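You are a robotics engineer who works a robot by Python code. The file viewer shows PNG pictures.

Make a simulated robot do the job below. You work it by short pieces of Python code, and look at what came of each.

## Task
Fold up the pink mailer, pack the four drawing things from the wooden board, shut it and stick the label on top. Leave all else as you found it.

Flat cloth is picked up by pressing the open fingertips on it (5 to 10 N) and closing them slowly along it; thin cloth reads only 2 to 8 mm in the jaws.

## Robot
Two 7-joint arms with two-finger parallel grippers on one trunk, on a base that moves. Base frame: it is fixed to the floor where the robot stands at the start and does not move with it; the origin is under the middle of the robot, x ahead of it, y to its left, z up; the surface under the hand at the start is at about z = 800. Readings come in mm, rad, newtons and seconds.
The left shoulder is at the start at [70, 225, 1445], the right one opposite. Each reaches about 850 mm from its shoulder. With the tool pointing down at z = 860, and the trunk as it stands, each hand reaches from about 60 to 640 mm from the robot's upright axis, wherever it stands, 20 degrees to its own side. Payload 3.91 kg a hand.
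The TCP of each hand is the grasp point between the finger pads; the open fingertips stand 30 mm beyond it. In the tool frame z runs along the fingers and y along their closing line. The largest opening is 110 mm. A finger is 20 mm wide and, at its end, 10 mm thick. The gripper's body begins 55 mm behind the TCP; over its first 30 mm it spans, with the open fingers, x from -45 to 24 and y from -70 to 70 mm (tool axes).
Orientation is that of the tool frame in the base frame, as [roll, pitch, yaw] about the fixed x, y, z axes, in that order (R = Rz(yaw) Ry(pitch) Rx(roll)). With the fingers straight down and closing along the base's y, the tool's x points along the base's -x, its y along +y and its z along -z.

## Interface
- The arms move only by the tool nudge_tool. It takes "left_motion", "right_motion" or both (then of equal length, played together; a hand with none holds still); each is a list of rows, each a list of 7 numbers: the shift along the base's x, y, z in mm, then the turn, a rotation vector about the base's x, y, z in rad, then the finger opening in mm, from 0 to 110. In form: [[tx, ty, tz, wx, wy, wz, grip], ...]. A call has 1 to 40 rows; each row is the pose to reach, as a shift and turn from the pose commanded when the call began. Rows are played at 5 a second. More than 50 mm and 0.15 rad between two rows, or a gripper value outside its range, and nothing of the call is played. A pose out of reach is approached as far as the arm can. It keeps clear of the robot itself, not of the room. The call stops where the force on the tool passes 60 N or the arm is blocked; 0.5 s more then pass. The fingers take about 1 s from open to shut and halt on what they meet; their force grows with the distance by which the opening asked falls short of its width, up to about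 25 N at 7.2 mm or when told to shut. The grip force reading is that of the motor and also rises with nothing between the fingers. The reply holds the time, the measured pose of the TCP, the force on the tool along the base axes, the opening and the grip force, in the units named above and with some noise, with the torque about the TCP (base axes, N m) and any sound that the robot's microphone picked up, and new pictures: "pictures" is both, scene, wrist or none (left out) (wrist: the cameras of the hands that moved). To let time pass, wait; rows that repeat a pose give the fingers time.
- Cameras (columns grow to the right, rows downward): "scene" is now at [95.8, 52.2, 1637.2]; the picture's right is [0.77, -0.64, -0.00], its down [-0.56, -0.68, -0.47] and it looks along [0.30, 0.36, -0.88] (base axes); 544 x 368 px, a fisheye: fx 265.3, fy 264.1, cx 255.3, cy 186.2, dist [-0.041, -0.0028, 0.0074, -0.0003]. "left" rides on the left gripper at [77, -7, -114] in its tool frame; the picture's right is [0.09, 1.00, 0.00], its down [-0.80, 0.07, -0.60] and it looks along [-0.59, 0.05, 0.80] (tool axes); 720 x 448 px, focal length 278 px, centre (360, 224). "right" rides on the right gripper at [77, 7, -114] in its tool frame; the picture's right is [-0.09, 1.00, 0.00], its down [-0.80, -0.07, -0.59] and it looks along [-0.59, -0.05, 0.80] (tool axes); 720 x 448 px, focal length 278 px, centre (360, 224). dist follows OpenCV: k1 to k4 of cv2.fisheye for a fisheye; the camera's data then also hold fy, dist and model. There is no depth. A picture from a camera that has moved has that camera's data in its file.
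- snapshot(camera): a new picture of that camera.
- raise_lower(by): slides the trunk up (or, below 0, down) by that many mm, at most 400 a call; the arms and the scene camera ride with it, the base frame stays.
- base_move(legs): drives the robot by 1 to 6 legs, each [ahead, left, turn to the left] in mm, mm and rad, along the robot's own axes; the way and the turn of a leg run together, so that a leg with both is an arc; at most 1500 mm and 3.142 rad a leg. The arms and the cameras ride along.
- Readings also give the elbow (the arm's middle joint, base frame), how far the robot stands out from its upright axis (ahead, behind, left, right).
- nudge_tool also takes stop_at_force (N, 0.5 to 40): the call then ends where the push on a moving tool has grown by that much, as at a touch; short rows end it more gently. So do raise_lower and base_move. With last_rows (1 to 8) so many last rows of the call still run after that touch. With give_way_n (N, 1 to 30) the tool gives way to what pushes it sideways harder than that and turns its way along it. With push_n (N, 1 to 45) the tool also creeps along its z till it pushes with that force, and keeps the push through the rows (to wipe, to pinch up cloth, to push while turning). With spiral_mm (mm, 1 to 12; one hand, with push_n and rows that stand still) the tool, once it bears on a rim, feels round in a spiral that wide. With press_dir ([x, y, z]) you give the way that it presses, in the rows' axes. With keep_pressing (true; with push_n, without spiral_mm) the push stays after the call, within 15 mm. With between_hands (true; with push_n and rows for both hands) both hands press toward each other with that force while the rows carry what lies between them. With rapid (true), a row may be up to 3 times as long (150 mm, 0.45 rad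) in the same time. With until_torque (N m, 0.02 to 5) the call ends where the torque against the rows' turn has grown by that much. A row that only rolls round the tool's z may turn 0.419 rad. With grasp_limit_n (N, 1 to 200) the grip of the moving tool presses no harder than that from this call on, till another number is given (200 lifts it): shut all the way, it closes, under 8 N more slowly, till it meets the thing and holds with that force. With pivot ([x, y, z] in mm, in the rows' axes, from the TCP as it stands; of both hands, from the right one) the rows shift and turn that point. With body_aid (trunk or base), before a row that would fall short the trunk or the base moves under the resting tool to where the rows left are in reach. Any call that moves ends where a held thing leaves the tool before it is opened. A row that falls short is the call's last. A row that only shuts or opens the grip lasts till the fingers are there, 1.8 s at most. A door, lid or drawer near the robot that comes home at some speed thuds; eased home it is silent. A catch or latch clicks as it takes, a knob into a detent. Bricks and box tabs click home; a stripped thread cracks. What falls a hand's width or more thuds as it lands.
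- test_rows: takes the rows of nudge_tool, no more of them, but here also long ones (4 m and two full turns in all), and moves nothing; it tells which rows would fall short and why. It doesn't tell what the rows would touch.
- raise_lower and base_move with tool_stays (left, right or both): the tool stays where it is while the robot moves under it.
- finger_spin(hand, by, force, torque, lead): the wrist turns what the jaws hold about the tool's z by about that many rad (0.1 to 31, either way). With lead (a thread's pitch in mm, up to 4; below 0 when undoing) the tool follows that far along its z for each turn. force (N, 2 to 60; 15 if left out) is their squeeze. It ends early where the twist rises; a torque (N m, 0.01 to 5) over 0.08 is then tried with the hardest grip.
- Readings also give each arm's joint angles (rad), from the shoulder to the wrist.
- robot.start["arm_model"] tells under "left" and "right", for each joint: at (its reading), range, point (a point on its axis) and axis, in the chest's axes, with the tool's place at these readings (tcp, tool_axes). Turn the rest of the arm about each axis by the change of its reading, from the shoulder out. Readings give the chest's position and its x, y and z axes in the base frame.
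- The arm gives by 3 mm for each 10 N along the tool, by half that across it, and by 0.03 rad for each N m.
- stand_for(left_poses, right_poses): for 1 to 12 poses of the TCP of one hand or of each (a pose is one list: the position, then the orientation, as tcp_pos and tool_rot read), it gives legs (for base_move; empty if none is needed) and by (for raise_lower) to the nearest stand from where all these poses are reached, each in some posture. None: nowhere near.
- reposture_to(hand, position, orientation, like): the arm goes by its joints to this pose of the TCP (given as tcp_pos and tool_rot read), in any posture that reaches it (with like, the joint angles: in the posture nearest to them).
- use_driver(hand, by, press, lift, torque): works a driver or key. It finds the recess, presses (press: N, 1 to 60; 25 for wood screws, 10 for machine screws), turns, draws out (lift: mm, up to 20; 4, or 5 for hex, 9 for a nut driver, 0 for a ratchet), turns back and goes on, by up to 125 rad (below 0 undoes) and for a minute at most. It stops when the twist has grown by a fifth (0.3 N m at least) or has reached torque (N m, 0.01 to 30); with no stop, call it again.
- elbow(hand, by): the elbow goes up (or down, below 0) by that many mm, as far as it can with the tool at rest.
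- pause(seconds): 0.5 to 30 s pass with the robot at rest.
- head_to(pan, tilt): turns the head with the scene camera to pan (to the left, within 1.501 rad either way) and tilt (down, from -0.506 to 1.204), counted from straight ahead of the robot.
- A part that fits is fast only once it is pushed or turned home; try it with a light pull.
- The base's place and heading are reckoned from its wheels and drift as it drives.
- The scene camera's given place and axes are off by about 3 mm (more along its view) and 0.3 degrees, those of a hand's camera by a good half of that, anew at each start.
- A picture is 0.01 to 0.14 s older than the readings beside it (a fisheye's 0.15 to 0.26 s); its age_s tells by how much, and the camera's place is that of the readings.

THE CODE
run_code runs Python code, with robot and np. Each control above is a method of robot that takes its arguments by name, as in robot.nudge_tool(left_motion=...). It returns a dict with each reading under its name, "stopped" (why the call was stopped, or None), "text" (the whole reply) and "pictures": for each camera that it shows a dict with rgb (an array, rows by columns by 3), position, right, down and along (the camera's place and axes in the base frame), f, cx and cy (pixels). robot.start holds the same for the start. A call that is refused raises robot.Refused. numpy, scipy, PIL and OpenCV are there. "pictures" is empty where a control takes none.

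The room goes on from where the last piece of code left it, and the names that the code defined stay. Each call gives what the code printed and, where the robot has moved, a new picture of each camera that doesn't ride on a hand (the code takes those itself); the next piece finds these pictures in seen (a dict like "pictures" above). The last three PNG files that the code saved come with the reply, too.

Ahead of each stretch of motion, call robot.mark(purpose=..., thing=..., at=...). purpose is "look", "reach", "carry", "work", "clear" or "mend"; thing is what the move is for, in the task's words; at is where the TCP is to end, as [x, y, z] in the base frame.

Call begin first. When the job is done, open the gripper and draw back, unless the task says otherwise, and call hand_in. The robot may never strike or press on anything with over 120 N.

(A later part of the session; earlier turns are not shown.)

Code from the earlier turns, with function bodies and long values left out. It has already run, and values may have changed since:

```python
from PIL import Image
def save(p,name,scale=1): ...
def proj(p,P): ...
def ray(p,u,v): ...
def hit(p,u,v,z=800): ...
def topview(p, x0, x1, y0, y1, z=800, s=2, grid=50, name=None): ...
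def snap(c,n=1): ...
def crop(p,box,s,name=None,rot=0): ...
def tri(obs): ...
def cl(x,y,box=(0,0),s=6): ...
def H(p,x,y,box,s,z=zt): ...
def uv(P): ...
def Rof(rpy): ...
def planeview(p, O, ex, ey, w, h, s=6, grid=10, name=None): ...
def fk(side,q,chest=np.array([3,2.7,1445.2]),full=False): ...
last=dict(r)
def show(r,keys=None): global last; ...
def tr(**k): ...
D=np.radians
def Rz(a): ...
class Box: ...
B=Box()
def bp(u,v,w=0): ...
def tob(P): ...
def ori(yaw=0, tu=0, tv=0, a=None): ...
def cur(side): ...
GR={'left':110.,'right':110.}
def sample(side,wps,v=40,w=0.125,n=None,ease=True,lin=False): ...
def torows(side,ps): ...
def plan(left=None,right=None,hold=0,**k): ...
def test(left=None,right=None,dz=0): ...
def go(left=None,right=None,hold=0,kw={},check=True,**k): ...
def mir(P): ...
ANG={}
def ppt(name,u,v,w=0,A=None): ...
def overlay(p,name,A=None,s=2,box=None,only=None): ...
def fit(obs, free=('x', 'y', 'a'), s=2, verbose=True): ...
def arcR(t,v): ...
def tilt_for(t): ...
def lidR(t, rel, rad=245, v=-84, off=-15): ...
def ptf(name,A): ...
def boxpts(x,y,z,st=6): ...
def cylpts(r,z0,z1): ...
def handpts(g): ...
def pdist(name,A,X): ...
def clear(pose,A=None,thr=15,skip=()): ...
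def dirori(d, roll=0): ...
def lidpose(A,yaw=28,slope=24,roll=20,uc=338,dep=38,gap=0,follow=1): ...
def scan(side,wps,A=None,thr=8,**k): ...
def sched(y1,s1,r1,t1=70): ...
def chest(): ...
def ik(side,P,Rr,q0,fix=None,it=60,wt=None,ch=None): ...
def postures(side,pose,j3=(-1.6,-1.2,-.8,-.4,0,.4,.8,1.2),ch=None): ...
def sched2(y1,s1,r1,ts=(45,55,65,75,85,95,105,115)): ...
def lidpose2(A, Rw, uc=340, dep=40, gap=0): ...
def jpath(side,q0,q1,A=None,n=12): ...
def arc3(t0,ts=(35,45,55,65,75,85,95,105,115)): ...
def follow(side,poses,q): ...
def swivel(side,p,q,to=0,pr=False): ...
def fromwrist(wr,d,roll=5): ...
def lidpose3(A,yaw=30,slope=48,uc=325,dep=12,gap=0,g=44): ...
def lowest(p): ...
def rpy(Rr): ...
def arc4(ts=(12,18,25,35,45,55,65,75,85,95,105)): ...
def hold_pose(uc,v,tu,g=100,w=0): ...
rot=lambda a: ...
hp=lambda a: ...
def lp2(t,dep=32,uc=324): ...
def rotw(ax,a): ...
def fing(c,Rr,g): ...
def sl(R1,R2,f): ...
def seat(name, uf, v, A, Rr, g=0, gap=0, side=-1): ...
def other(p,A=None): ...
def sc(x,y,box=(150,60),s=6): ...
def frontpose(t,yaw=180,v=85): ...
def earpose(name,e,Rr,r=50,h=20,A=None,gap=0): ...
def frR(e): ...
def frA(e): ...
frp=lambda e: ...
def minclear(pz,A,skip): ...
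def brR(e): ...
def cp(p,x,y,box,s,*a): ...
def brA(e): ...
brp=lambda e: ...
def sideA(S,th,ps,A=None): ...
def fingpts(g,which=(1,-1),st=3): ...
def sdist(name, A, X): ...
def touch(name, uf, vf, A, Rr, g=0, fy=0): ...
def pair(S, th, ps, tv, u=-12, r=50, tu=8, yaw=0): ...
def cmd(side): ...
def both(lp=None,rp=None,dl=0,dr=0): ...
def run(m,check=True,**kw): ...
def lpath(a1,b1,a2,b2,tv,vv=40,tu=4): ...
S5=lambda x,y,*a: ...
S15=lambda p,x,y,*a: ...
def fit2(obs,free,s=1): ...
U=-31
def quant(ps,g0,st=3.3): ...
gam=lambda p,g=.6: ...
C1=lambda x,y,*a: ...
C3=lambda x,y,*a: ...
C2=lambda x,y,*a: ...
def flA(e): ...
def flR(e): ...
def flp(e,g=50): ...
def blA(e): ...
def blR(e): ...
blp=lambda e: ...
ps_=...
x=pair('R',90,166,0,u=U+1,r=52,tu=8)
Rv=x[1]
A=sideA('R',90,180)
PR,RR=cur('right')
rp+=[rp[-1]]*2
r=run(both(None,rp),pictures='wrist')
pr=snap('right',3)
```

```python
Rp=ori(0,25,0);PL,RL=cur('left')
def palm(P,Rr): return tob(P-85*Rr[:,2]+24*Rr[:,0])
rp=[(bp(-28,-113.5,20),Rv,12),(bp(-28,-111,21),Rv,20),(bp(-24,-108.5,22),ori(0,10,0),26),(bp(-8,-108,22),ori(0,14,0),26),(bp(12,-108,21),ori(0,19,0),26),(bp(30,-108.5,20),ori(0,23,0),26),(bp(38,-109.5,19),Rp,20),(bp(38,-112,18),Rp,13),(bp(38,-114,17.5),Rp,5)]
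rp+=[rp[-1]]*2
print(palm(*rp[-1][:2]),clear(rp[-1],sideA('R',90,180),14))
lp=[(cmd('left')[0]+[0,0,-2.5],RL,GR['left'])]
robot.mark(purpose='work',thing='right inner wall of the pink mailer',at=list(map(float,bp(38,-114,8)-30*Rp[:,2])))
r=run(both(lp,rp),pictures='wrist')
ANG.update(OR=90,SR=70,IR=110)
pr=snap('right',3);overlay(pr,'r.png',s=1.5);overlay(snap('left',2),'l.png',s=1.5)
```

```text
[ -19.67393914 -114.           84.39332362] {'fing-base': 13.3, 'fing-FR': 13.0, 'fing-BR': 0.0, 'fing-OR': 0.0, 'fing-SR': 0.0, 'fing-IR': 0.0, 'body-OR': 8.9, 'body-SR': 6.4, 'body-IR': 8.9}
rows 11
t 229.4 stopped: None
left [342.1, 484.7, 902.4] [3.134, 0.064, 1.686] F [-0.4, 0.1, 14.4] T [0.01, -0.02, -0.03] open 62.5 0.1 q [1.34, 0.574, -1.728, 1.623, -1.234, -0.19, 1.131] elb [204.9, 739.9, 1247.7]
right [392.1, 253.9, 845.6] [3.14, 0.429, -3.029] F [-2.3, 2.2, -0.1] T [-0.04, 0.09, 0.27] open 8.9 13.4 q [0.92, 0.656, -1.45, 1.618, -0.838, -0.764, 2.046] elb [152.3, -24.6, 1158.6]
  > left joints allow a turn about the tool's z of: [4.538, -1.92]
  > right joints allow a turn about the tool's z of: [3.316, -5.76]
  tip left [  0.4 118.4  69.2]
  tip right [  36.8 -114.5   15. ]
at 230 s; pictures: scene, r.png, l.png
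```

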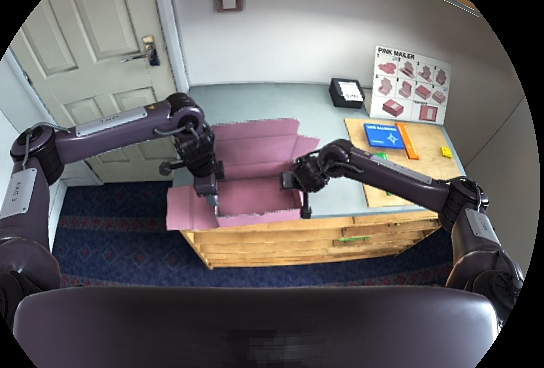

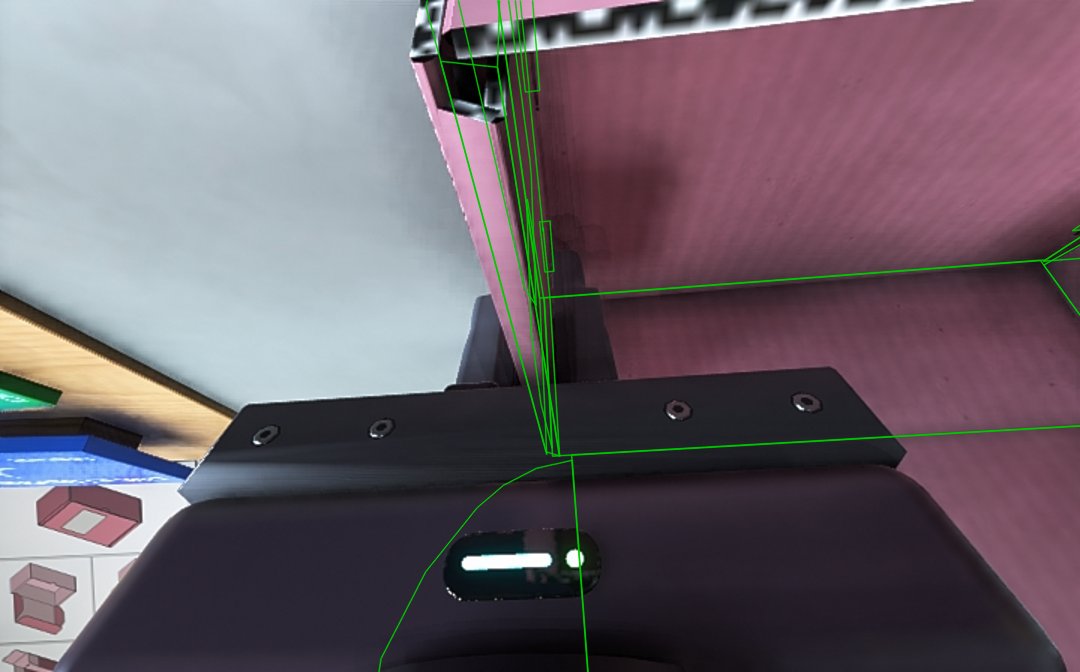

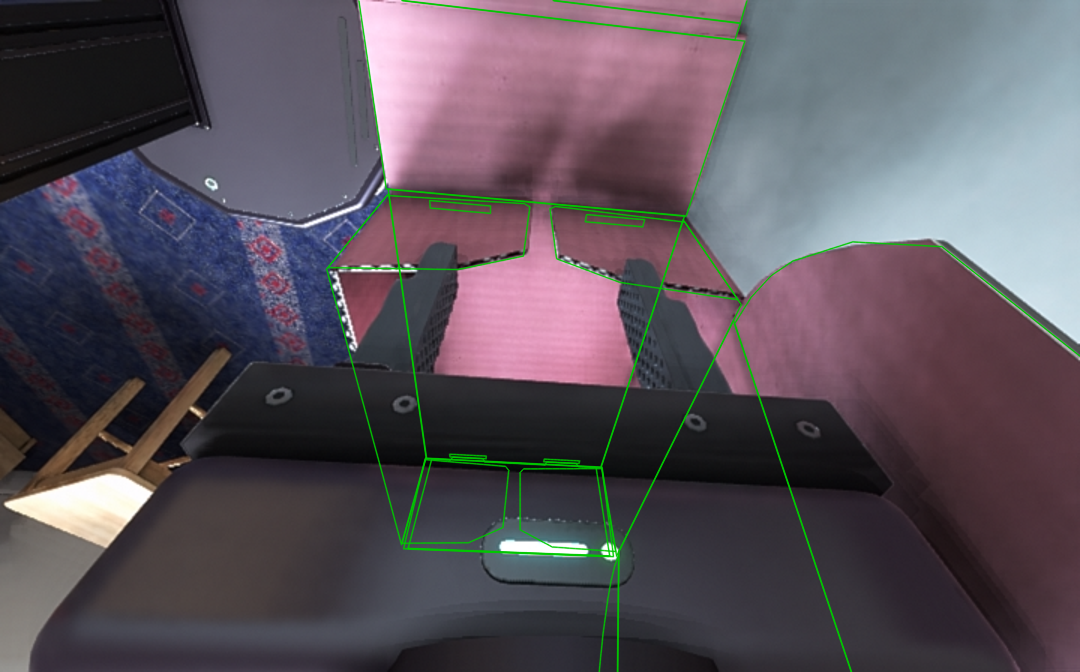

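```python
PR,RR=cmd('right')
rp=[(PR+[0,0,-k*2.],RR,5) for k in range(1,9)];rp+=[rp[-1]]*2
r=run(both(None,rp),pictures='wrist');print(palm(*cur('right')))
pr=snap('right',3);gam(pr,.55).crop((240,0,440,200)).resize((1000,1000),Image.BICUBIC).save('c3.png')
```

```text
rows 10
t 231.8 stopped: None
left [342.1, 484.9, 902.4] [3.134, 0.063, 1.687] F [1.8, 0.1, 13.9] T [-0.02, 0.02, 0.04] open 62.5 0.1 q [1.34, 0.571, -1.73, 1.611, -1.232, -0.187, 1.124] elb [202.2, 738.6, 1247.0]
right [391.4, 254.3, 840.8] [3.138, 0.439, -3.028] F [-4.8, -1.5, 23.6] T [-0.06, 0.14, 0.27] open 8.9 14.0 q [0.909, 0.648, -1.459, 1.593, -0.798, -0.763, 2.016] elb [152.2, -21.7, 1156.6]
  > right joints allow a turn about the tool's z of: [3.316, -5.76]
  tip right [  36.4 -114.    10.3]
[ -21.40771239 -114.46123776   77.08359396]
at 232 s; pictures: scene, c3.png
```

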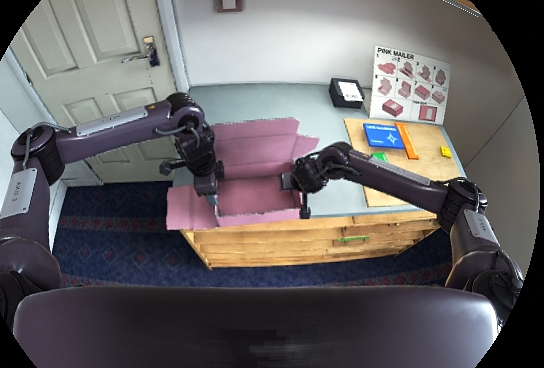

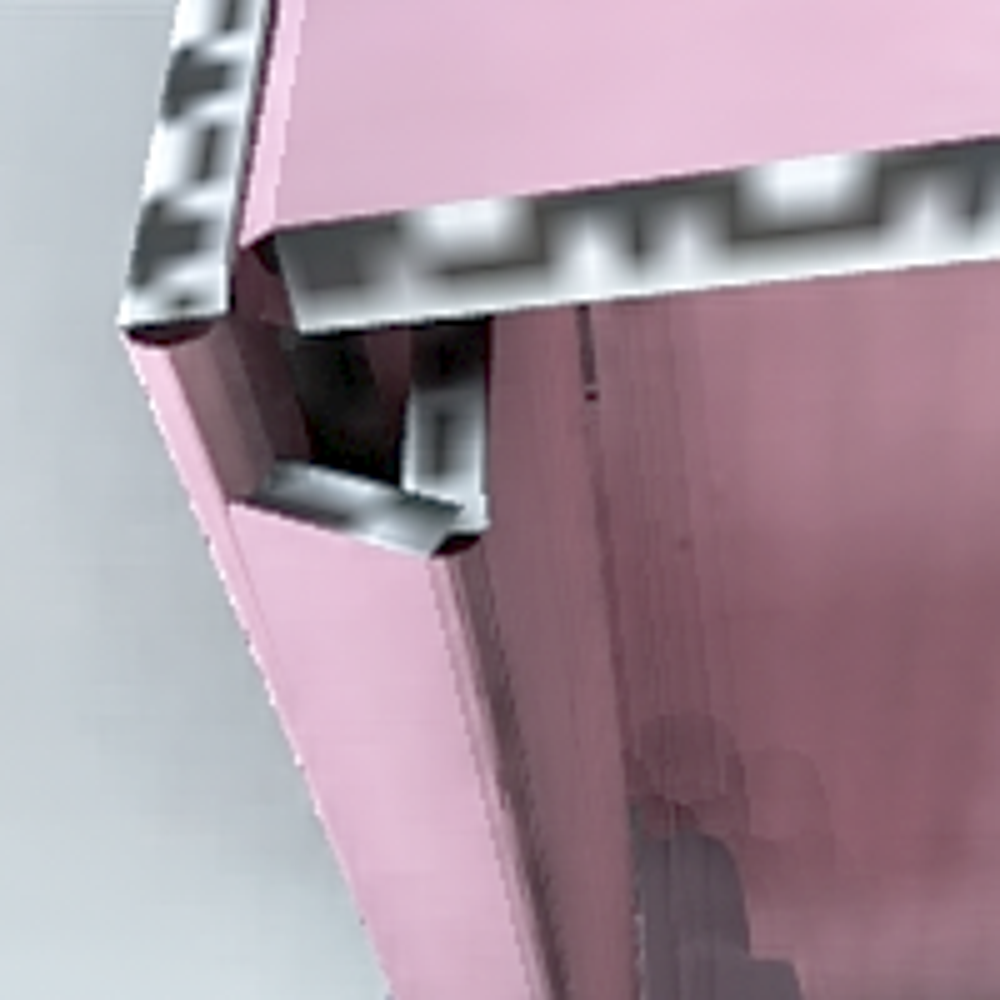

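```python
rows=[[0,0,-k*1.75,0,0,0,5] for k in range(1,5)];rows+=[rows[-1]]*2
r=run({'right_motion':rows},pictures='wrist');print(palm(*cur('right')))
pr=snap('right',3);gam(pr,.55).crop((240,0,440,200)).resize((1000,1000),Image.BICUBIC).save('c3.png')
```

```text
rows 6
t 233.1 stopped: None
left [342.0, 485.0, 902.4] [3.136, 0.063, 1.687] F [2.4, 0.1, 12.4] T [-0.02, 0.06, 0.01] open 62.3 0.0 q [1.339, 0.569, -1.73, 1.606, -1.232, -0.183, 1.122] elb [202.2, 738.6, 1247.0]
right [392.7, 253.3, 836.7] [3.139, 0.43, -3.028] F [-7.8, -3.1, 31.4] T [-0.13, 0.52, 0.22] open 9.3 14.2 q [0.906, 0.641, -1.456, 1.576, -0.799, -0.756, 2.011] elb [154.8, -19.0, 1154.0]
  > right joints allow a turn about the tool's z of: [3.316, -5.76]
  > heard: click, click
  tip right [  37.4 -115.2    6.1]
[ -19.86824451 -115.54261737   73.38804895]
at 233 s; pictures: scene, c3.png
```

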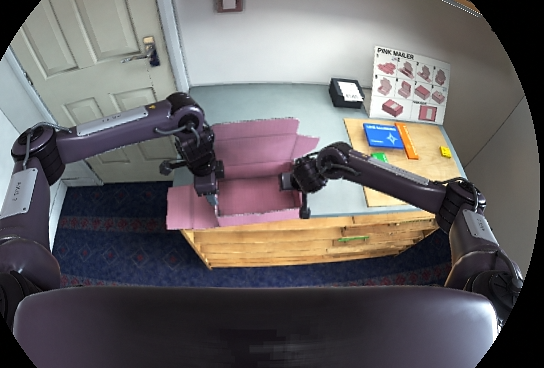

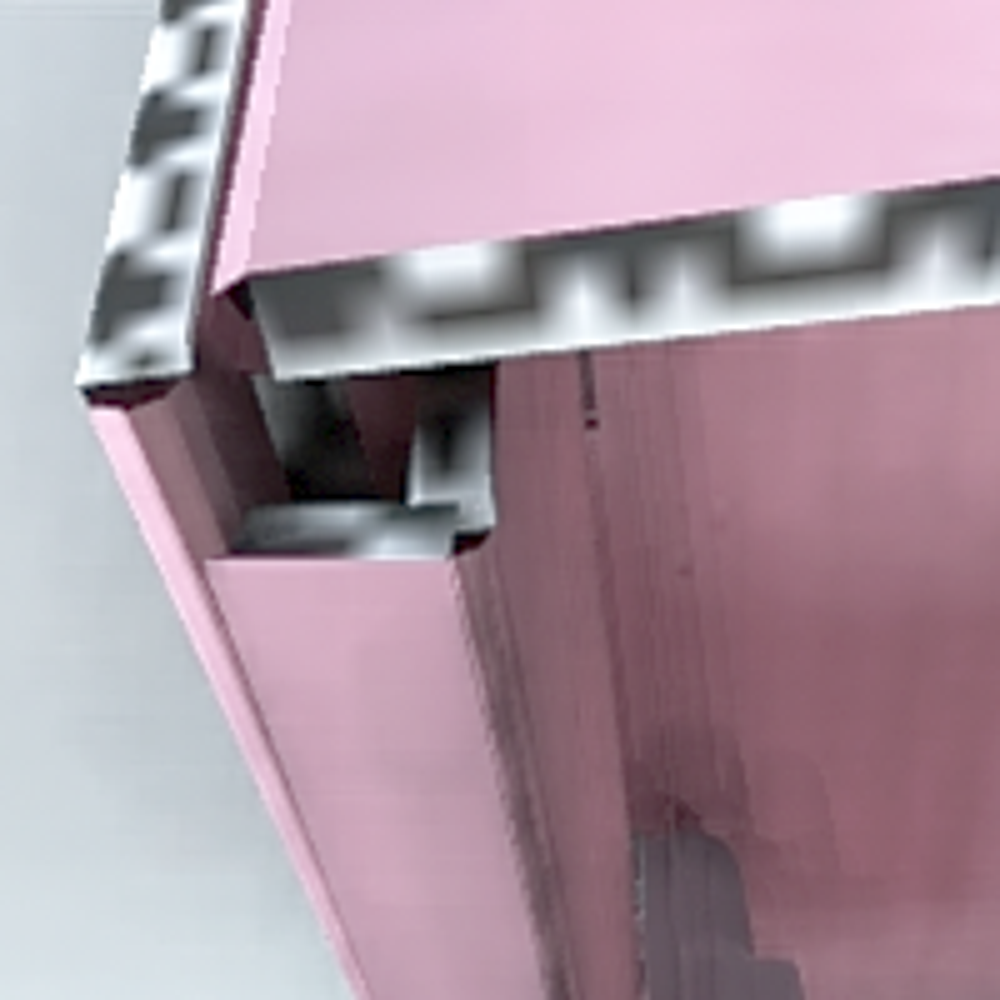

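```python
ANG.update(OR=90,SR=85,IR=95,lid=0,F=88,Bk=88)
pl=snap('left',3);pr=snap('right',3)
Rv0=ori(0,0,0)
rp=[(bp(37.5,-115,9),Rp,13),(bp(37.5,-115,10),ori(0,19,0),16),(bp(37.5,-115,9),ori(0,12,0),16),(bp(38,-115,6),ori(0,5,0),16),(bp(38,-115,1),Rv0,16),(bp(38,-115,-3),Rv0,11),(bp(38,-115,-3.5),Rv0,2)]
print(clear(rp[-1],ANG,10),tr(**both(None,rp)))
liftL=[(0,0,ori(0,50,0),-62),(9,2,ori(0,52,-6),-58),(20,5,ori(0,50,-16),-50),(36,8,ori(0,42,-32),-42),(54,10,ori(0,30,-50),-32),(71,11,ori(0,20,-60),-18)]
LPL=[touch('IL',u,242,sideA('L',th,ps_),Rr) for th,ps_,Rr,u in liftL]
for x,l in zip(LPL,liftL): print(l[:2],tob(x[0]).round(),clear(x,sideA('L',*l[:2]),15))
RL_=[touch('IL',-6,198.5+44,sideA('L',82,17),ori(0,18,-60),28,-1)];TP=[(82,17)]
for th,ps_,tv,rr,u,tu in [(89,34,56,47,6,18),(90,56,46,50,16,20),(90,80,33,50,24,22),(90,102,22,50,30,24),(90,125,11,51,34,25),(90,140,5,51,36,25),(90,153,2,52,37,25),(90,166,0,54,37,25)]:
    RL_.append(pair('L',th,ps_,tv,u=u,r=rr,tu=tu));TP.append((th,ps_))
for x,l in zip(RL_,TP): print(l,tob(x[0]).round(),round(x[2]),clear(x,sideA('L',*l),10))
l0=(LPL[0][0]+Rz(B.a)@[-22,0,-4],LPL[0][1],0)
PL,RL=cur('left')
wl=[(bp(-3,120,92),ori(-88,2,-4),62,12),(bp(-40,185,100),ori(-55,18,-6),25),(bp(-95,235,45),ori(-18,38,-3),0),(bp(-103,242,-12),ori(0,49,0),0),l0+(20,)]
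scan('left',wl,thr=12)
print(test(left=[w[:3] for w in wl+LPL+RL_]))
lp=sample('left',wl);print(len(lp),tr(**both(lp,rp,dl=9)))
```

```text
{'fing-base': 0.0, 'fing-BR': 0.0, 'fing-OR': 0.0, 'fing-SR': 0.1, 'fing-IR': 0.0, 'body-Bk': 5.8, 'body-BR': 8.9, 'body-lid': 0.3, 'body-DR': 0.3, 'body-OR': 6.0, 'body-SR': 3.0, 'body-IR': 5.5, 'wrist-lid': 0.0, 'wrist-DR': 0.0, 'wrist-tuck': 0.0} every row is in reach
(0, 0) [-62. 242. -23.] {'fing-IL': 0.0}
(9, 2) [-58. 245.  -6.] {'fing-IL': 0.2}
(20, 5) [-50. 247.  15.] {'fing-IL': 1.2}
(36, 8) [-42. 230.  61.] {'fing-IL': 0.0}
(54, 10) [-32. 194. 100.] {'fing-IL': 0.0}
(71, 11) [-18. 159. 119.] {'fing-IL': 0.0}
(82, 17) [ -3. 136. 109.] 28 {'fing-IL': 0.0}
(89, 34) [  9. 107. 107.] 30 {'fing-OL': 9.1, 'fing-SL': 3.2, 'fing-IL': 0.0}
(90, 56) [ 20. 101.  90.] 60 {'fing-BL': 1.2, 'fing-OL': 0.0, 'fing-SL': 5.6, 'fing-IL': 0.0}
(90, 80) [28. 95. 77.] 62 {'fing-BL': 0.0, 'fing-OL': 0.1, 'fing-SL': 9.6, 'fing-IL': 0.0}
(90, 102) [33. 94. 64.] 59 {'fing-BL': 0.0, 'fing-OL': 0.4, 'fing-IL': 0.0}
(90, 125) [35. 95. 50.] 52 {'fing-BL': 0.0, 'fing-OL': 0.4, 'fing-SL': 8.2, 'fing-IL': 0.0}
(90, 140) [36. 99. 41.] 44 {'fing-BL': 0.0, 'fing-OL': 0.4, 'fing-SL': 5.7, 'fing-IL': 0.0}
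(90, 153) [ 37. 103.  33.] 35 {'fing-BL': 0.3, 'fing-OL': 0.7, 'fing-SL': 4.3, 'fing-IL': 0.1}
(90, 166) [ 37. 108.  26.] 25 {'fing-BL': 0.0, 'fing-OL': 0.7, 'fing-SL': 2.9, 'fing-IL': 0.3}
  row 1 [ -0. 119.  72.] {'fing-FL': 0.7, 'fing-BL': 1.4}
every row is in reach
20 every row is in reach
at 233 s; pictures: scene
```

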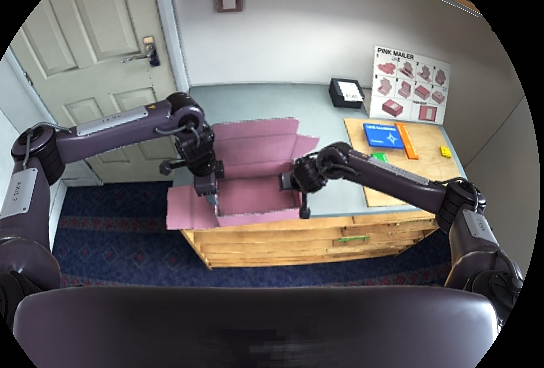

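```python
def cmd(side):
    P,Rr=cur(side);F=np.array(last[side+'_contact_force'],float)
    if np.linalg.norm(F)<4: return P,Rr
    return P-F*[.2,.2,.45],Rr
rp=[(bp(37.5,-115,5),Rp,13),(bp(37,-115,9),ori(0,19,0),16),(bp(36,-115,9),ori(0,12,0),16),(bp(35,-115,6),ori(0,5,0),16),(bp(34,-115,1),Rv0,16),(bp(34,-115,-4),Rv0,11),(bp(34,-115,-5),Rv0,2)]
lp=sample('left',wl)
robot.mark(purpose='reach',thing='left side wall of the pink mailer',at=list(map(float,l0[0]-30*l0[1][:,2])))
r=run(both(lp,rp,dl=10),pictures='wrist')
pl=r['pictures']['left'];pr=r['pictures']['right'];ps=snap('scene',4)
overlay(pr,'r.png',s=1.5);overlay(pl,'l.png',s=1.5);overlay(ps,'ov.png',s=5,box=(155,95,385,260))
```

```text
rows 30
t 239.6 stopped: None
left [220.7, 593.6, 795.8] [3.141, 0.857, -3.035] F [-0.1, -0.8, 0.5] T [-0.02, -0.03, 0.03] open 0.0 18.8 q [0.567, 0.911, -2.079, 1.852, 1.129, -0.852, 1.068] elb [49.0, 821.3, 1137.6]
right [400.1, 254.8, 833.1] [-3.139, 0.007, -3.034] F [-2.0, -0.3, 12.9] T [0.1, -0.52, 0.13] open 9.2 25.8 q [1.016, 0.367, -1.342, 1.105, -1.321, -0.464, 2.087] elb [200.3, 52.4, 1156.7]
  > left joints allow a turn about the tool's z of: [4.189, -2.094]
  > right joints allow a turn about the tool's z of: [1.047, -5.76]
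  tip left [-85.8 241.9 -27.1]
  tip right [  32.6 -114.7   -0.2]
at 240 s; pictures: scene, r.png, l.png, ov.png
```

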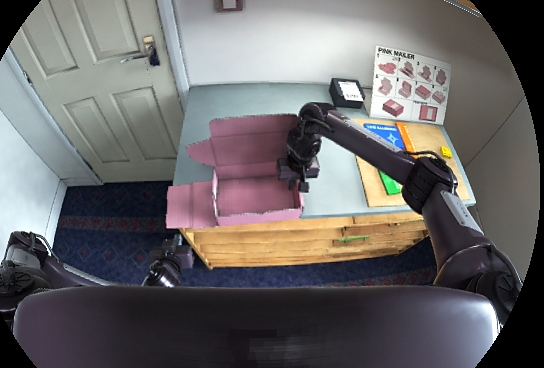

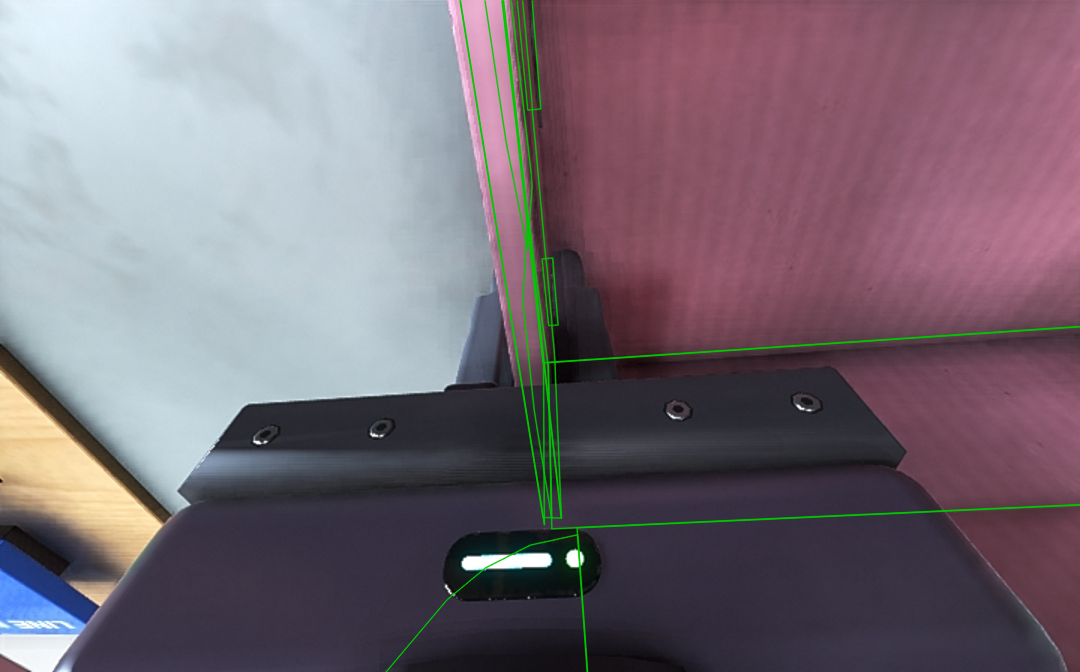

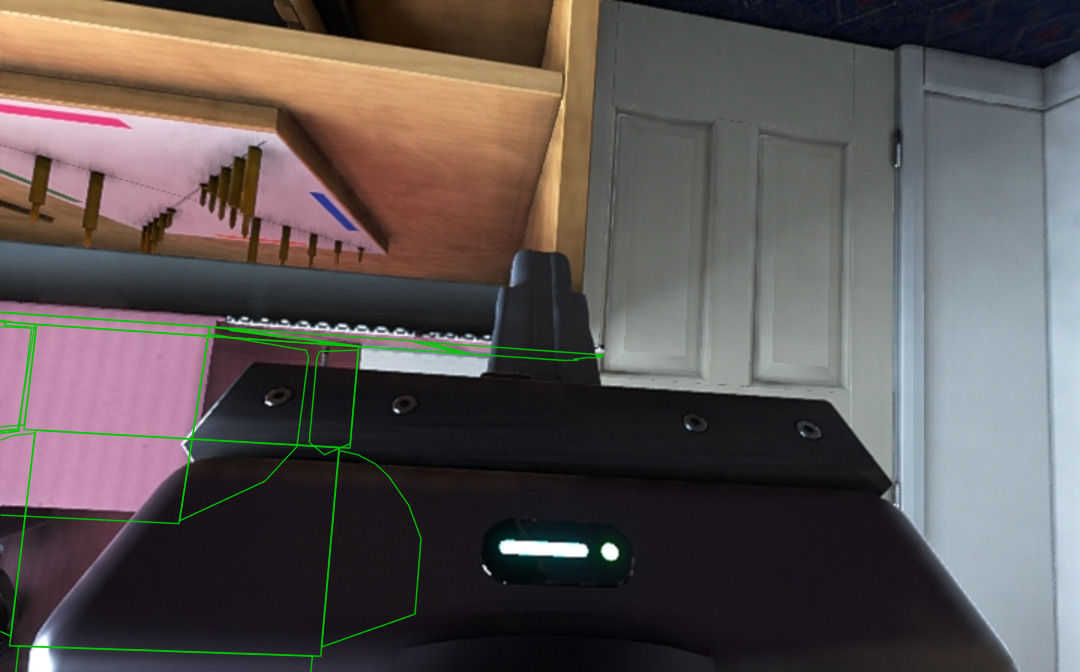

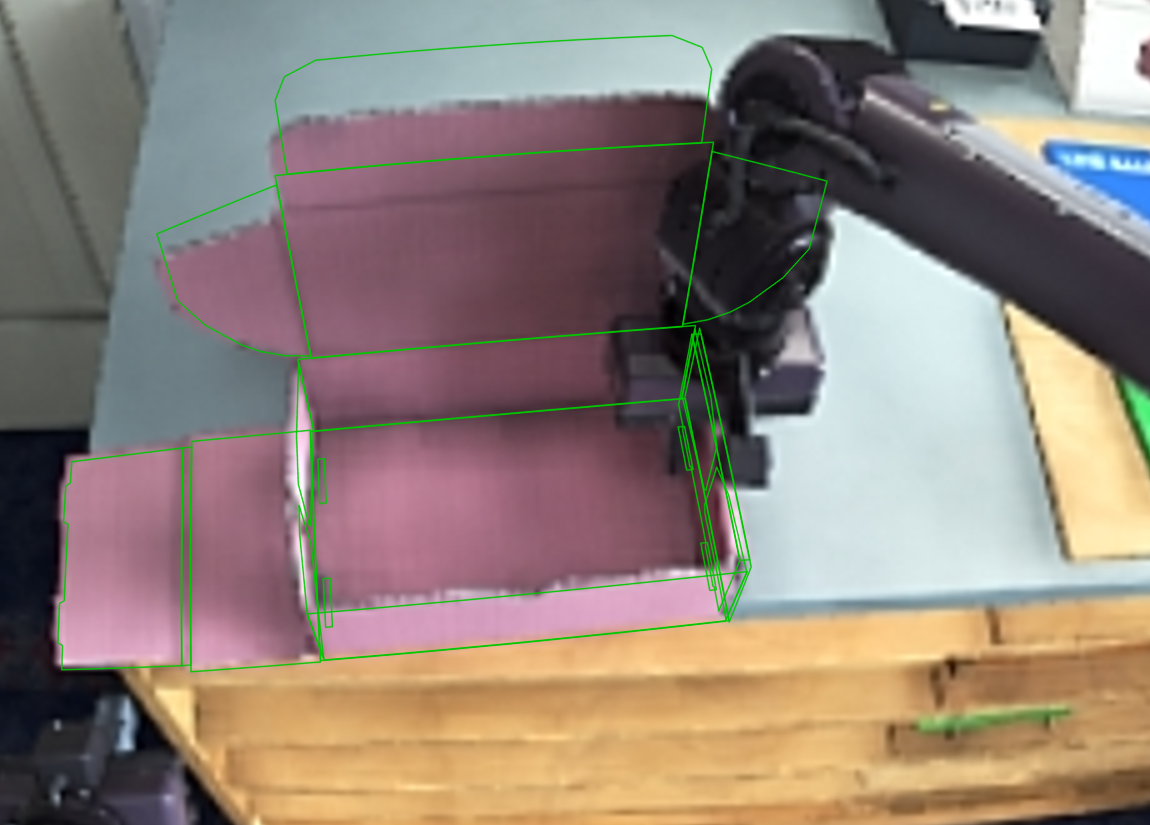

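```python
ps=snap('scene',10)
obs=[S5(155,262,'DL',271,173),S5(277,210,'lid',303.6,107.5),S5(686,93,'tuck',375,-80),S5(305,118,'tuck',375,80),S5(308,355,'Bk',152.3,107.5),S5(57,665,'IL',-70.6,272),S5(68,457,'IL',70.6,272),S5(727,618,'base',-77,-117.5),S5(735,565,'F',-150,-115.3),S5(308,607,'F',-150,115.3),S5(288,515,'BL',132.6,187),S5(290,520,'FL',-132.6,187),
S15(pl,228,319,'base',-77.2,118,-1.5),S15(pl,415,332,'OL',-77.2,193,-1.5),S15(pl,604,351,'IL',-70.6,272,-1.5),S15(pr,541,127,'base',-25,-109.5)]
fit2(obs,('x','y','a','F','Bk','lid','FL','BL'))
overlay(ps,'ov.png',s=6,box=(155,95,345,240));gam(ps,.8).crop((175,110,255,235)).resize((720,1125),Image.BICUBIC).save('c.png')
for th,ps_ in ((60,10),(71,11),(82,17),(89,34),(90,56)):
    A=sideA('L',th,ps_);X=np.array([ppt('IL',73-2.4*k/20,198.5+3.7*k,w,A) for k in range(21) for w in (0,-3)]);print(th,ps_,round(pdist('DL',A,X),1),round(pdist('lid',A,X),1))
print(tob(ppt('DL',216,173)),tob(ppt('DL',230,150)))
```

```text
{'x': 359.1, 'y': 366.6, 'a': 6.5, 'F': 87.7, 'Bk': 93.6, 'lid': 2.4, 'FL': 83.4, 'BL': 82.6} err mm [1.2 1.6 1.  2.  2.5 1.1 0.8 0.9 2.4 0.8 6.2 5.2 2.5 2.4 0.4 1.6]
60 10 9.7 50.4
71 11 0.6 35.9
82 17 0.0 10.0
89 34 0.0 0.5
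90 56 0.0 0.0
[ 64.8967177  173.         139.20234409] [ 63.43104347 150.         153.12541125]
at 240 s; pictures: ov.png, c.png
```

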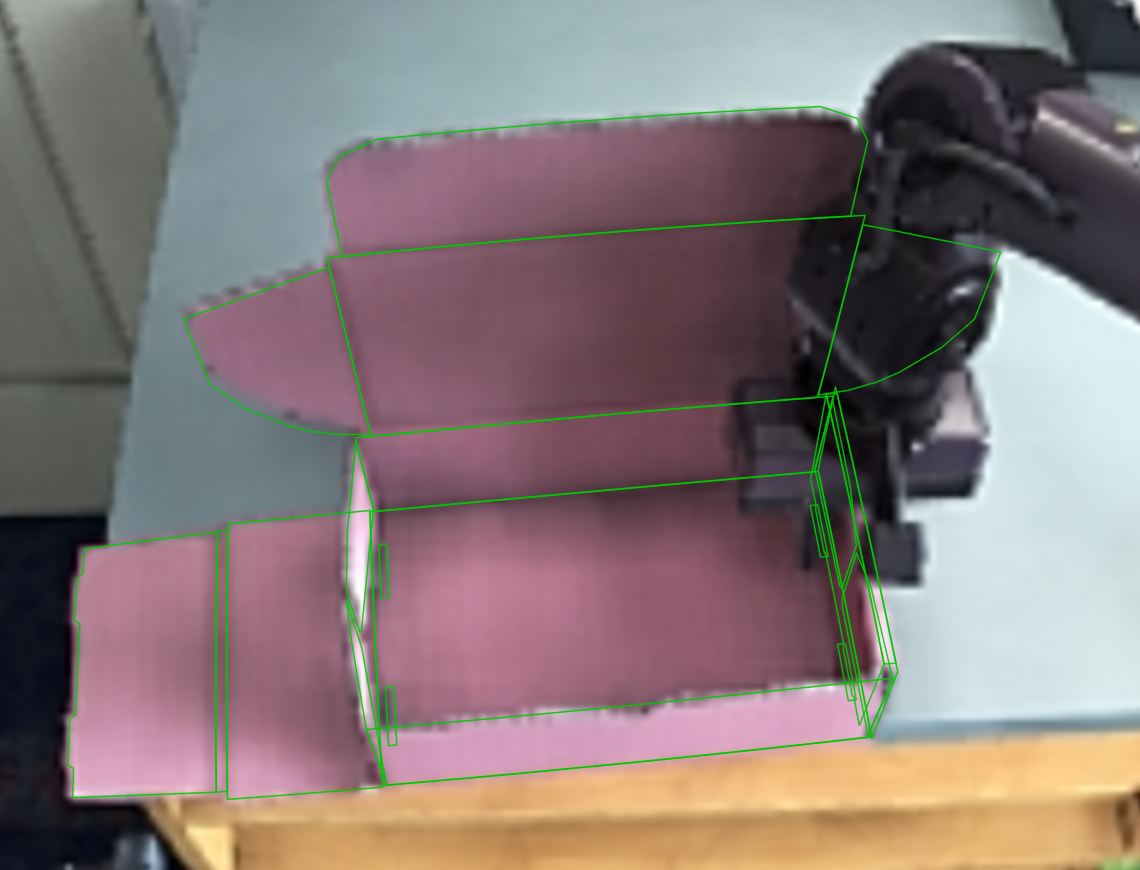

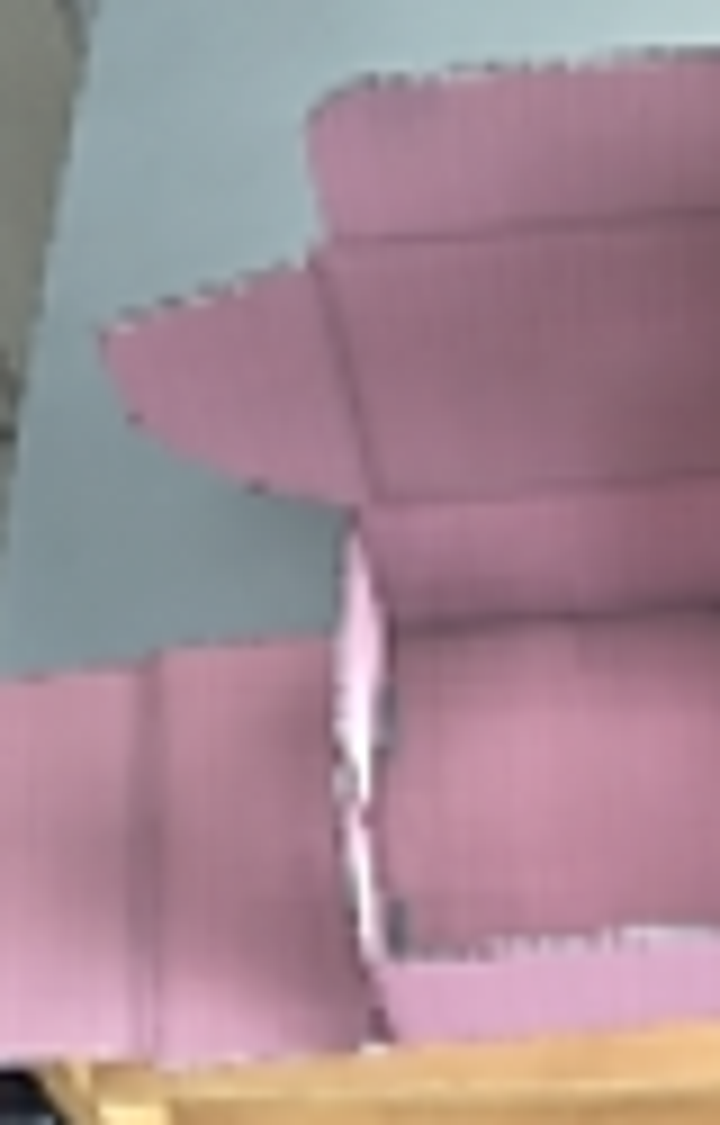

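```python
B.c[0]=357.5;B.c[1]=366.;B.a=D(6.4);ANG.update(Bk=88,lid=-3,FL=84,BL=83)
PR,RR=cur('right');t=tob(PR);print(t)
Rb=ori(0,-4,0)
rp=[(bp(t[0],t[1],0),Rv0,14),(bp(t[0],t[1],8),ori(0,-.5,0),14),(bp(t[0],t[1],20),ori(0,-2,0),14),(bp(t[0]+1,t[1],30),Rb,14),(bp(t[0]+1,t[1],31),Rb,8),(bp(t[0]+1,t[1],31),Rb,2),(bp(t[0]+1,t[1],31),Rb,2),(bp(t[0]+1,t[1],30),Rb,2),(bp(t[0]+1,t[1],28),Rb,2)]
robot.mark(purpose='work',thing='lid of the pink mailer',at=list(map(float,rp[-1][0]-30*Rb[:,2])))
r=run(both(None,rp),pictures='wrist')
ps=snap('scene',8);overlay(ps,'ov.png',s=6,box=(155,95,345,240));overlay(snap('left',3),'l.png',s=1.5)
```

```text
[  30.14884435 -115.33421074   -0.19916418]
rows 9
t 243.0 stopped: None
left [220.9, 594.2, 796.6] [-3.137, 0.866, -3.034] F [-0.4, -0.8, -1.3] T [0.02, 0.0, -0.04] open 0.0 19.2 q [0.559, 0.901, -2.084, 1.84, 1.15, -0.843, 1.061] elb [42.7, 818.4, 1135.2]
right [401.0, 252.1, 863.4] [-3.136, -0.079, -3.031] F [0.5, 0.5, -0.8] T [-0.1, -0.01, -0.02] open 9.1 24.1 q [1.176, 0.34, -1.522, 1.084, -1.381, -0.246, 2.183] elb [219.9, 64.9, 1200.7]
  > right joints allow a turn about the tool's z of: [0.873, -5.76]
  tip right [  28.2 -118.2   30.2]
at 243 s; pictures: scene, ov.png, l.png
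```

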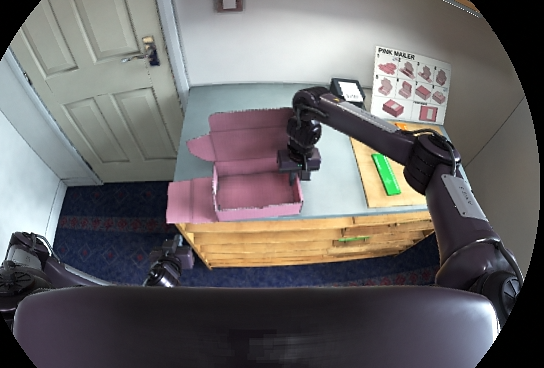

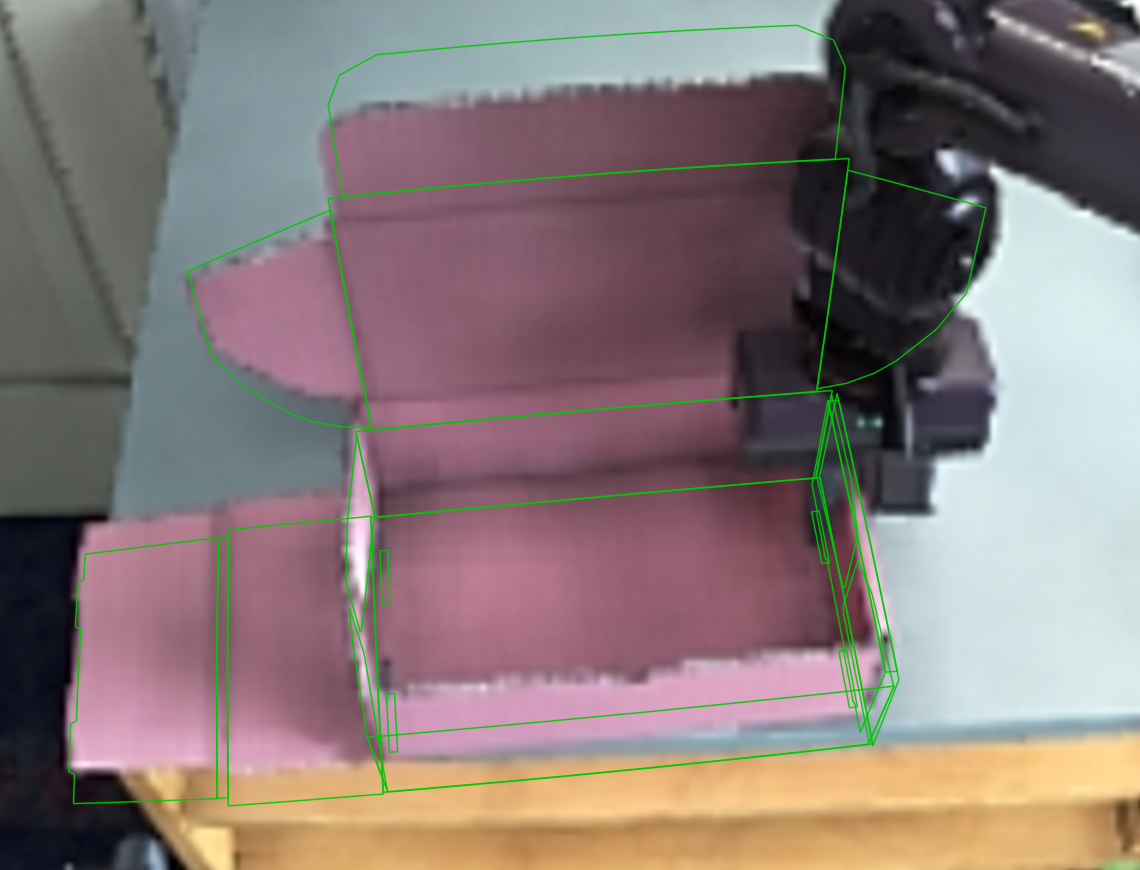

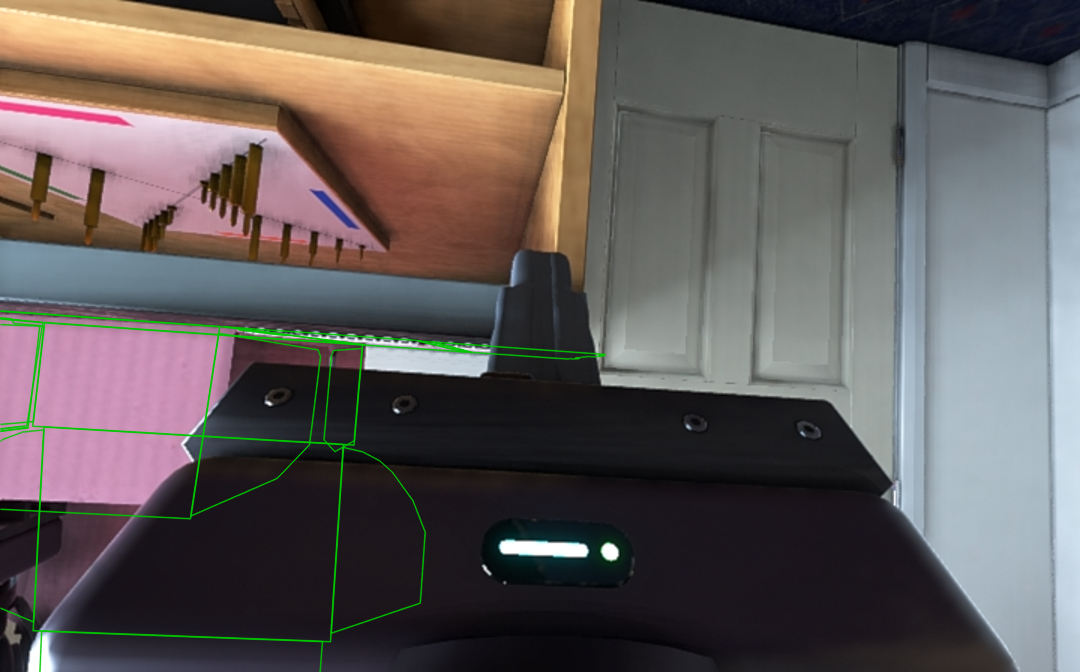

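```python
S6=lambda x,y,*a:(ps,155+x/6,95+y/6,*a)
pl=snap('left',3);pr=snap('right',3)
obs=[S6(186,283,'DL',271,173),S6(328,222,'lid',303.6,107.5),S6(780,72,'tuck',375,-80),S6(365,102,'tuck',375,80),S6(365,398,'Bk',152.3,107.5),S6(66,768,'IL',-70.6,272),S6(82,522,'IL',70.6,272),S6(868,718,'base',-77,-117.5),S6(383,763,'base',-77,117.5),S6(375,488,'base',76.3,115.3),S6(885,645,'F',-150,-115.3),S6(368,697,'F',-150,115.3),S6(222,506,'OL',77.2,193)]
ANG['Bk']=88
fit2(obs,('x','y','a','F','lid'))
overlay(pr,'r.png',s=1.5);overlay(ps,'ov.png',s=6,box=(155,95,345,240))
print(tob(cur('right')[0]),[tob(np.array([300.5-.036*(y-366),y,800])).round() for y in (250,480,560,610)])
```

```text
{'x': 374.4, 'y': 369.5, 'a': 6.4, 'F': 89.8, 'lid': 8.1} err mm [0.6 0.8 4.8 1.4 1.  1.6 1.3 1.6 1.3 1.1 0.7 1.5 1.6]
[  11.02434738 -119.83759941   30.19403402] [array([ -83., -111.,   -3.]), array([-65., 118.,  -3.]), array([-59., 198.,  -3.]), array([-55., 248.,  -3.])]
at 243 s; pictures: r.png, ov.png
```

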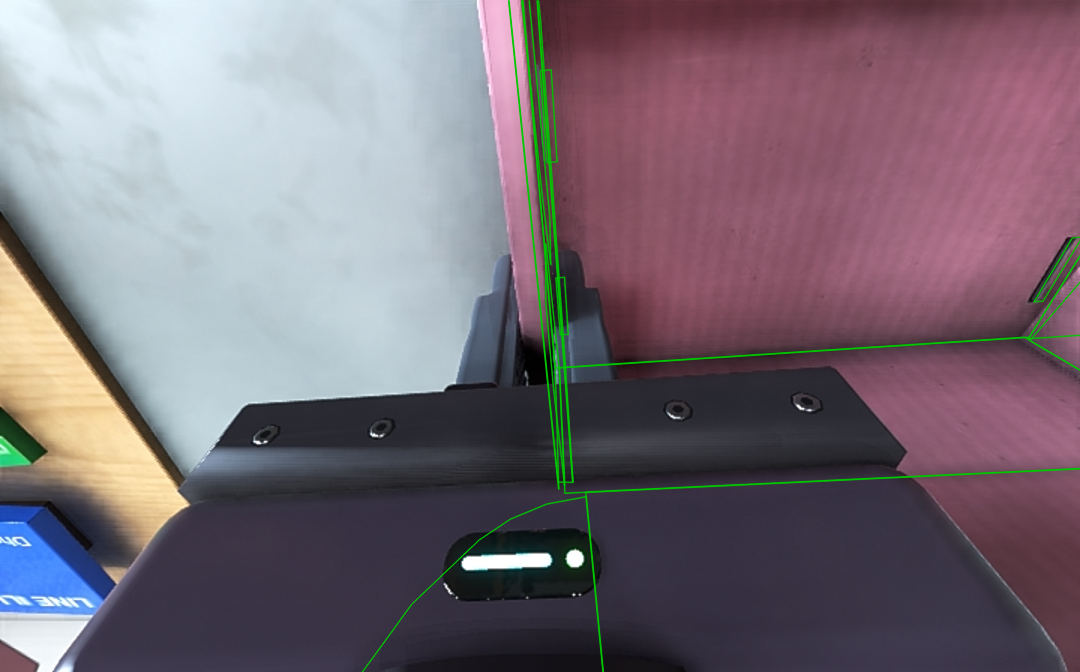

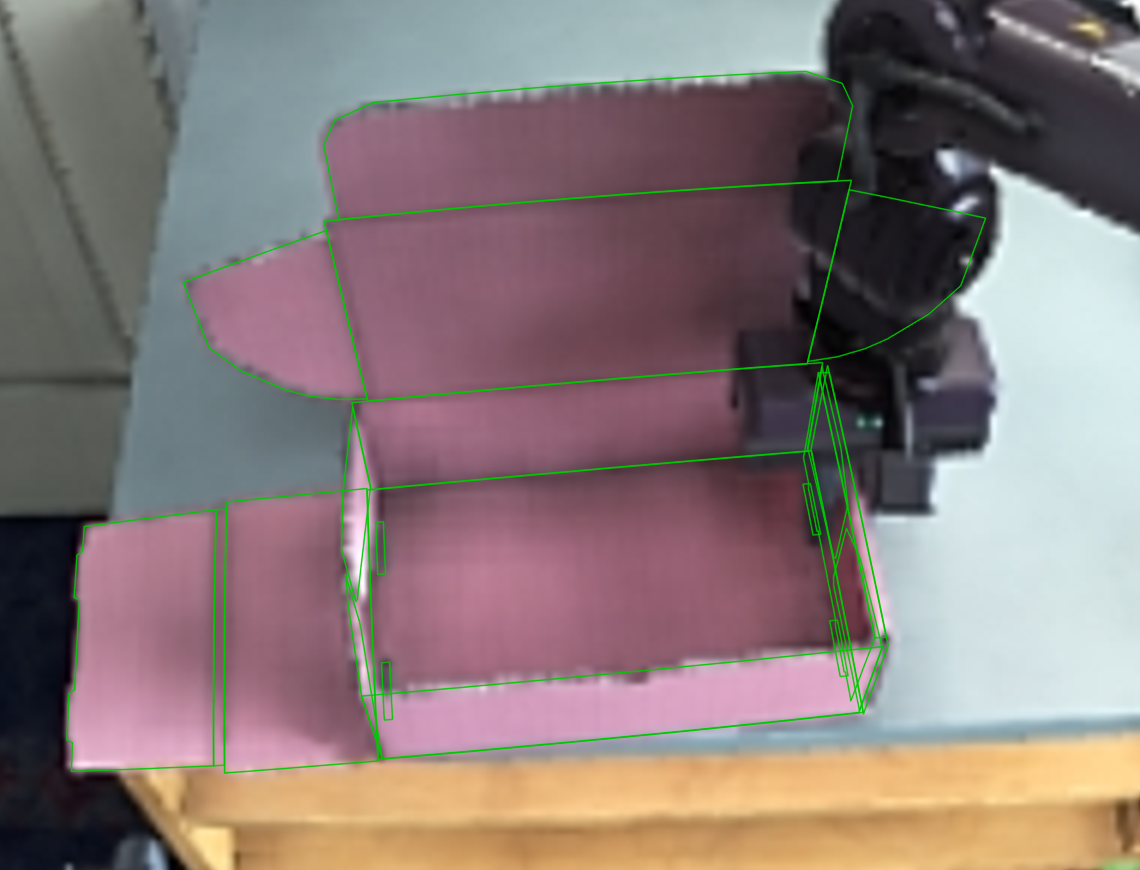

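```python
B.c[0]=373.5;B.c[1]=366.3;ANG.update(F=88.5,lid=8.5)
def lidp(a,v=15):
    Rr=ori(0,np.interp(a,[-50,10],[42,58]),-12)
    return touch('lid',152.3+122,v,dict(ANG,lid=a),Rr)
for a in (9,-10,-30,-48): print(a,tob(lidp(a)[0]).round(),clear(lidp(a),dict(ANG,lid=a),20))
PL,RL=cur('left');print(tob(PL))
wl=[(bp(-122,232,30),ori(0,52,-3),0),(bp(-95,160,135),ori(0,56,-8),0),(bp(-10,55,195),ori(0,58,-12),0),(lidp(12)[0],lidp(12)[1],0,30)]+[lidp(a)+(25,) for a in (-10,-30,-48)]
scan('left',wl[:4],thr=15)
lp=sample('left',wl);lp+=[lp[-1]]*3
PR,RR=cur('right');rp=[(PR+[0,0,-1.5],RR,0),(PR+[0,0,-3.5],RR,0)]
print(len(lp),np.round(follow('left',lp,last['left_joint angles'])[0],2))
robot.mark(purpose='mend',thing='lid of the pink mailer',at=list(map(float,lp[-1][0]-30*lp[-1][1][:,2])))
r=run(both(lp,rp),pictures='wrist')
if r:
    ps=snap('scene',4);overlay(ps,'ov.png',A=dict(ANG,lid=-48),s=5,box=(155,75,365,240))
```

```text
9 [121.  15. 204.] {'fing-lid': 0.5, 'fing-tuck': 0.0, 'body-lid': 8.5, 'body-DL': 16.3, 'body-tuck': 0.0}
-10 [187.  15. 178.] {'fing-lid': 0.4, 'fing-tuck': 1.1, 'body-lid': 0.0, 'body-DL': 7.1, 'body-tuck': 0.0}
-30 [219.  15. 132.] {'fing-lid': 0.3, 'fing-tuck': 5.2, 'body-lid': 0.0, 'body-DL': 3.5, 'body-tuck': 0.0}
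-48 [230.  15.  86.] {'fing-lid': 0.3, 'body-lid': 0.0, 'body-DL': 2.1, 'body-tuck': 0.0}
[-103.49247154  243.21628793  -26.13615591]
  row 12 [ 66.  24. 204.] {'fing-lid': 0.0, 'fing-tuck': 6.1}
  row 13 [ 95.  17. 205.] {'fing-lid': 0.0, 'fing-tuck': 0.0, 'body-tuck': 2.7}
  row 14 [110.  15. 205.] {'fing-lid': 0.0, 'fing-tuck': 0.0, 'body-tuck': 0.0}
25 [ 0.57  0.03 -0.57  1.09 -0.04 -0.84  0.75]
rows 25
t 248.1 stopped: None
left [580.1, 408.8, 908.6] [-2.891, 0.733, -2.936] F [0.3, 1.1, 1.0] T [0.06, -0.05, -0.03] open 0.0 19.7 q [0.504, -0.086, -0.412, 1.103, 0.11, -0.848, 0.44] elb [109.5, 559.0, 1056.0]
right [400.5, 251.2, 859.6] [3.141, -0.075, -3.036] F [0.7, -0.5, 1.8] T [0.03, -0.04, -0.09] open 9.1 24.4 q [1.21, 0.346, -1.59, 1.101, -1.346, -0.194, 2.21] elb [223.3, 61.5, 1207.3]
  > left joints allow a turn about the tool's z of: [5.934, -0.349]
  > right joints allow a turn about the tool's z of: [0.873, -5.76]
  tip left [230.1  13.7  83.7]
  tip right [  11.8 -117.4   26.4]
at 248 s; pictures: scene, ov.png
```

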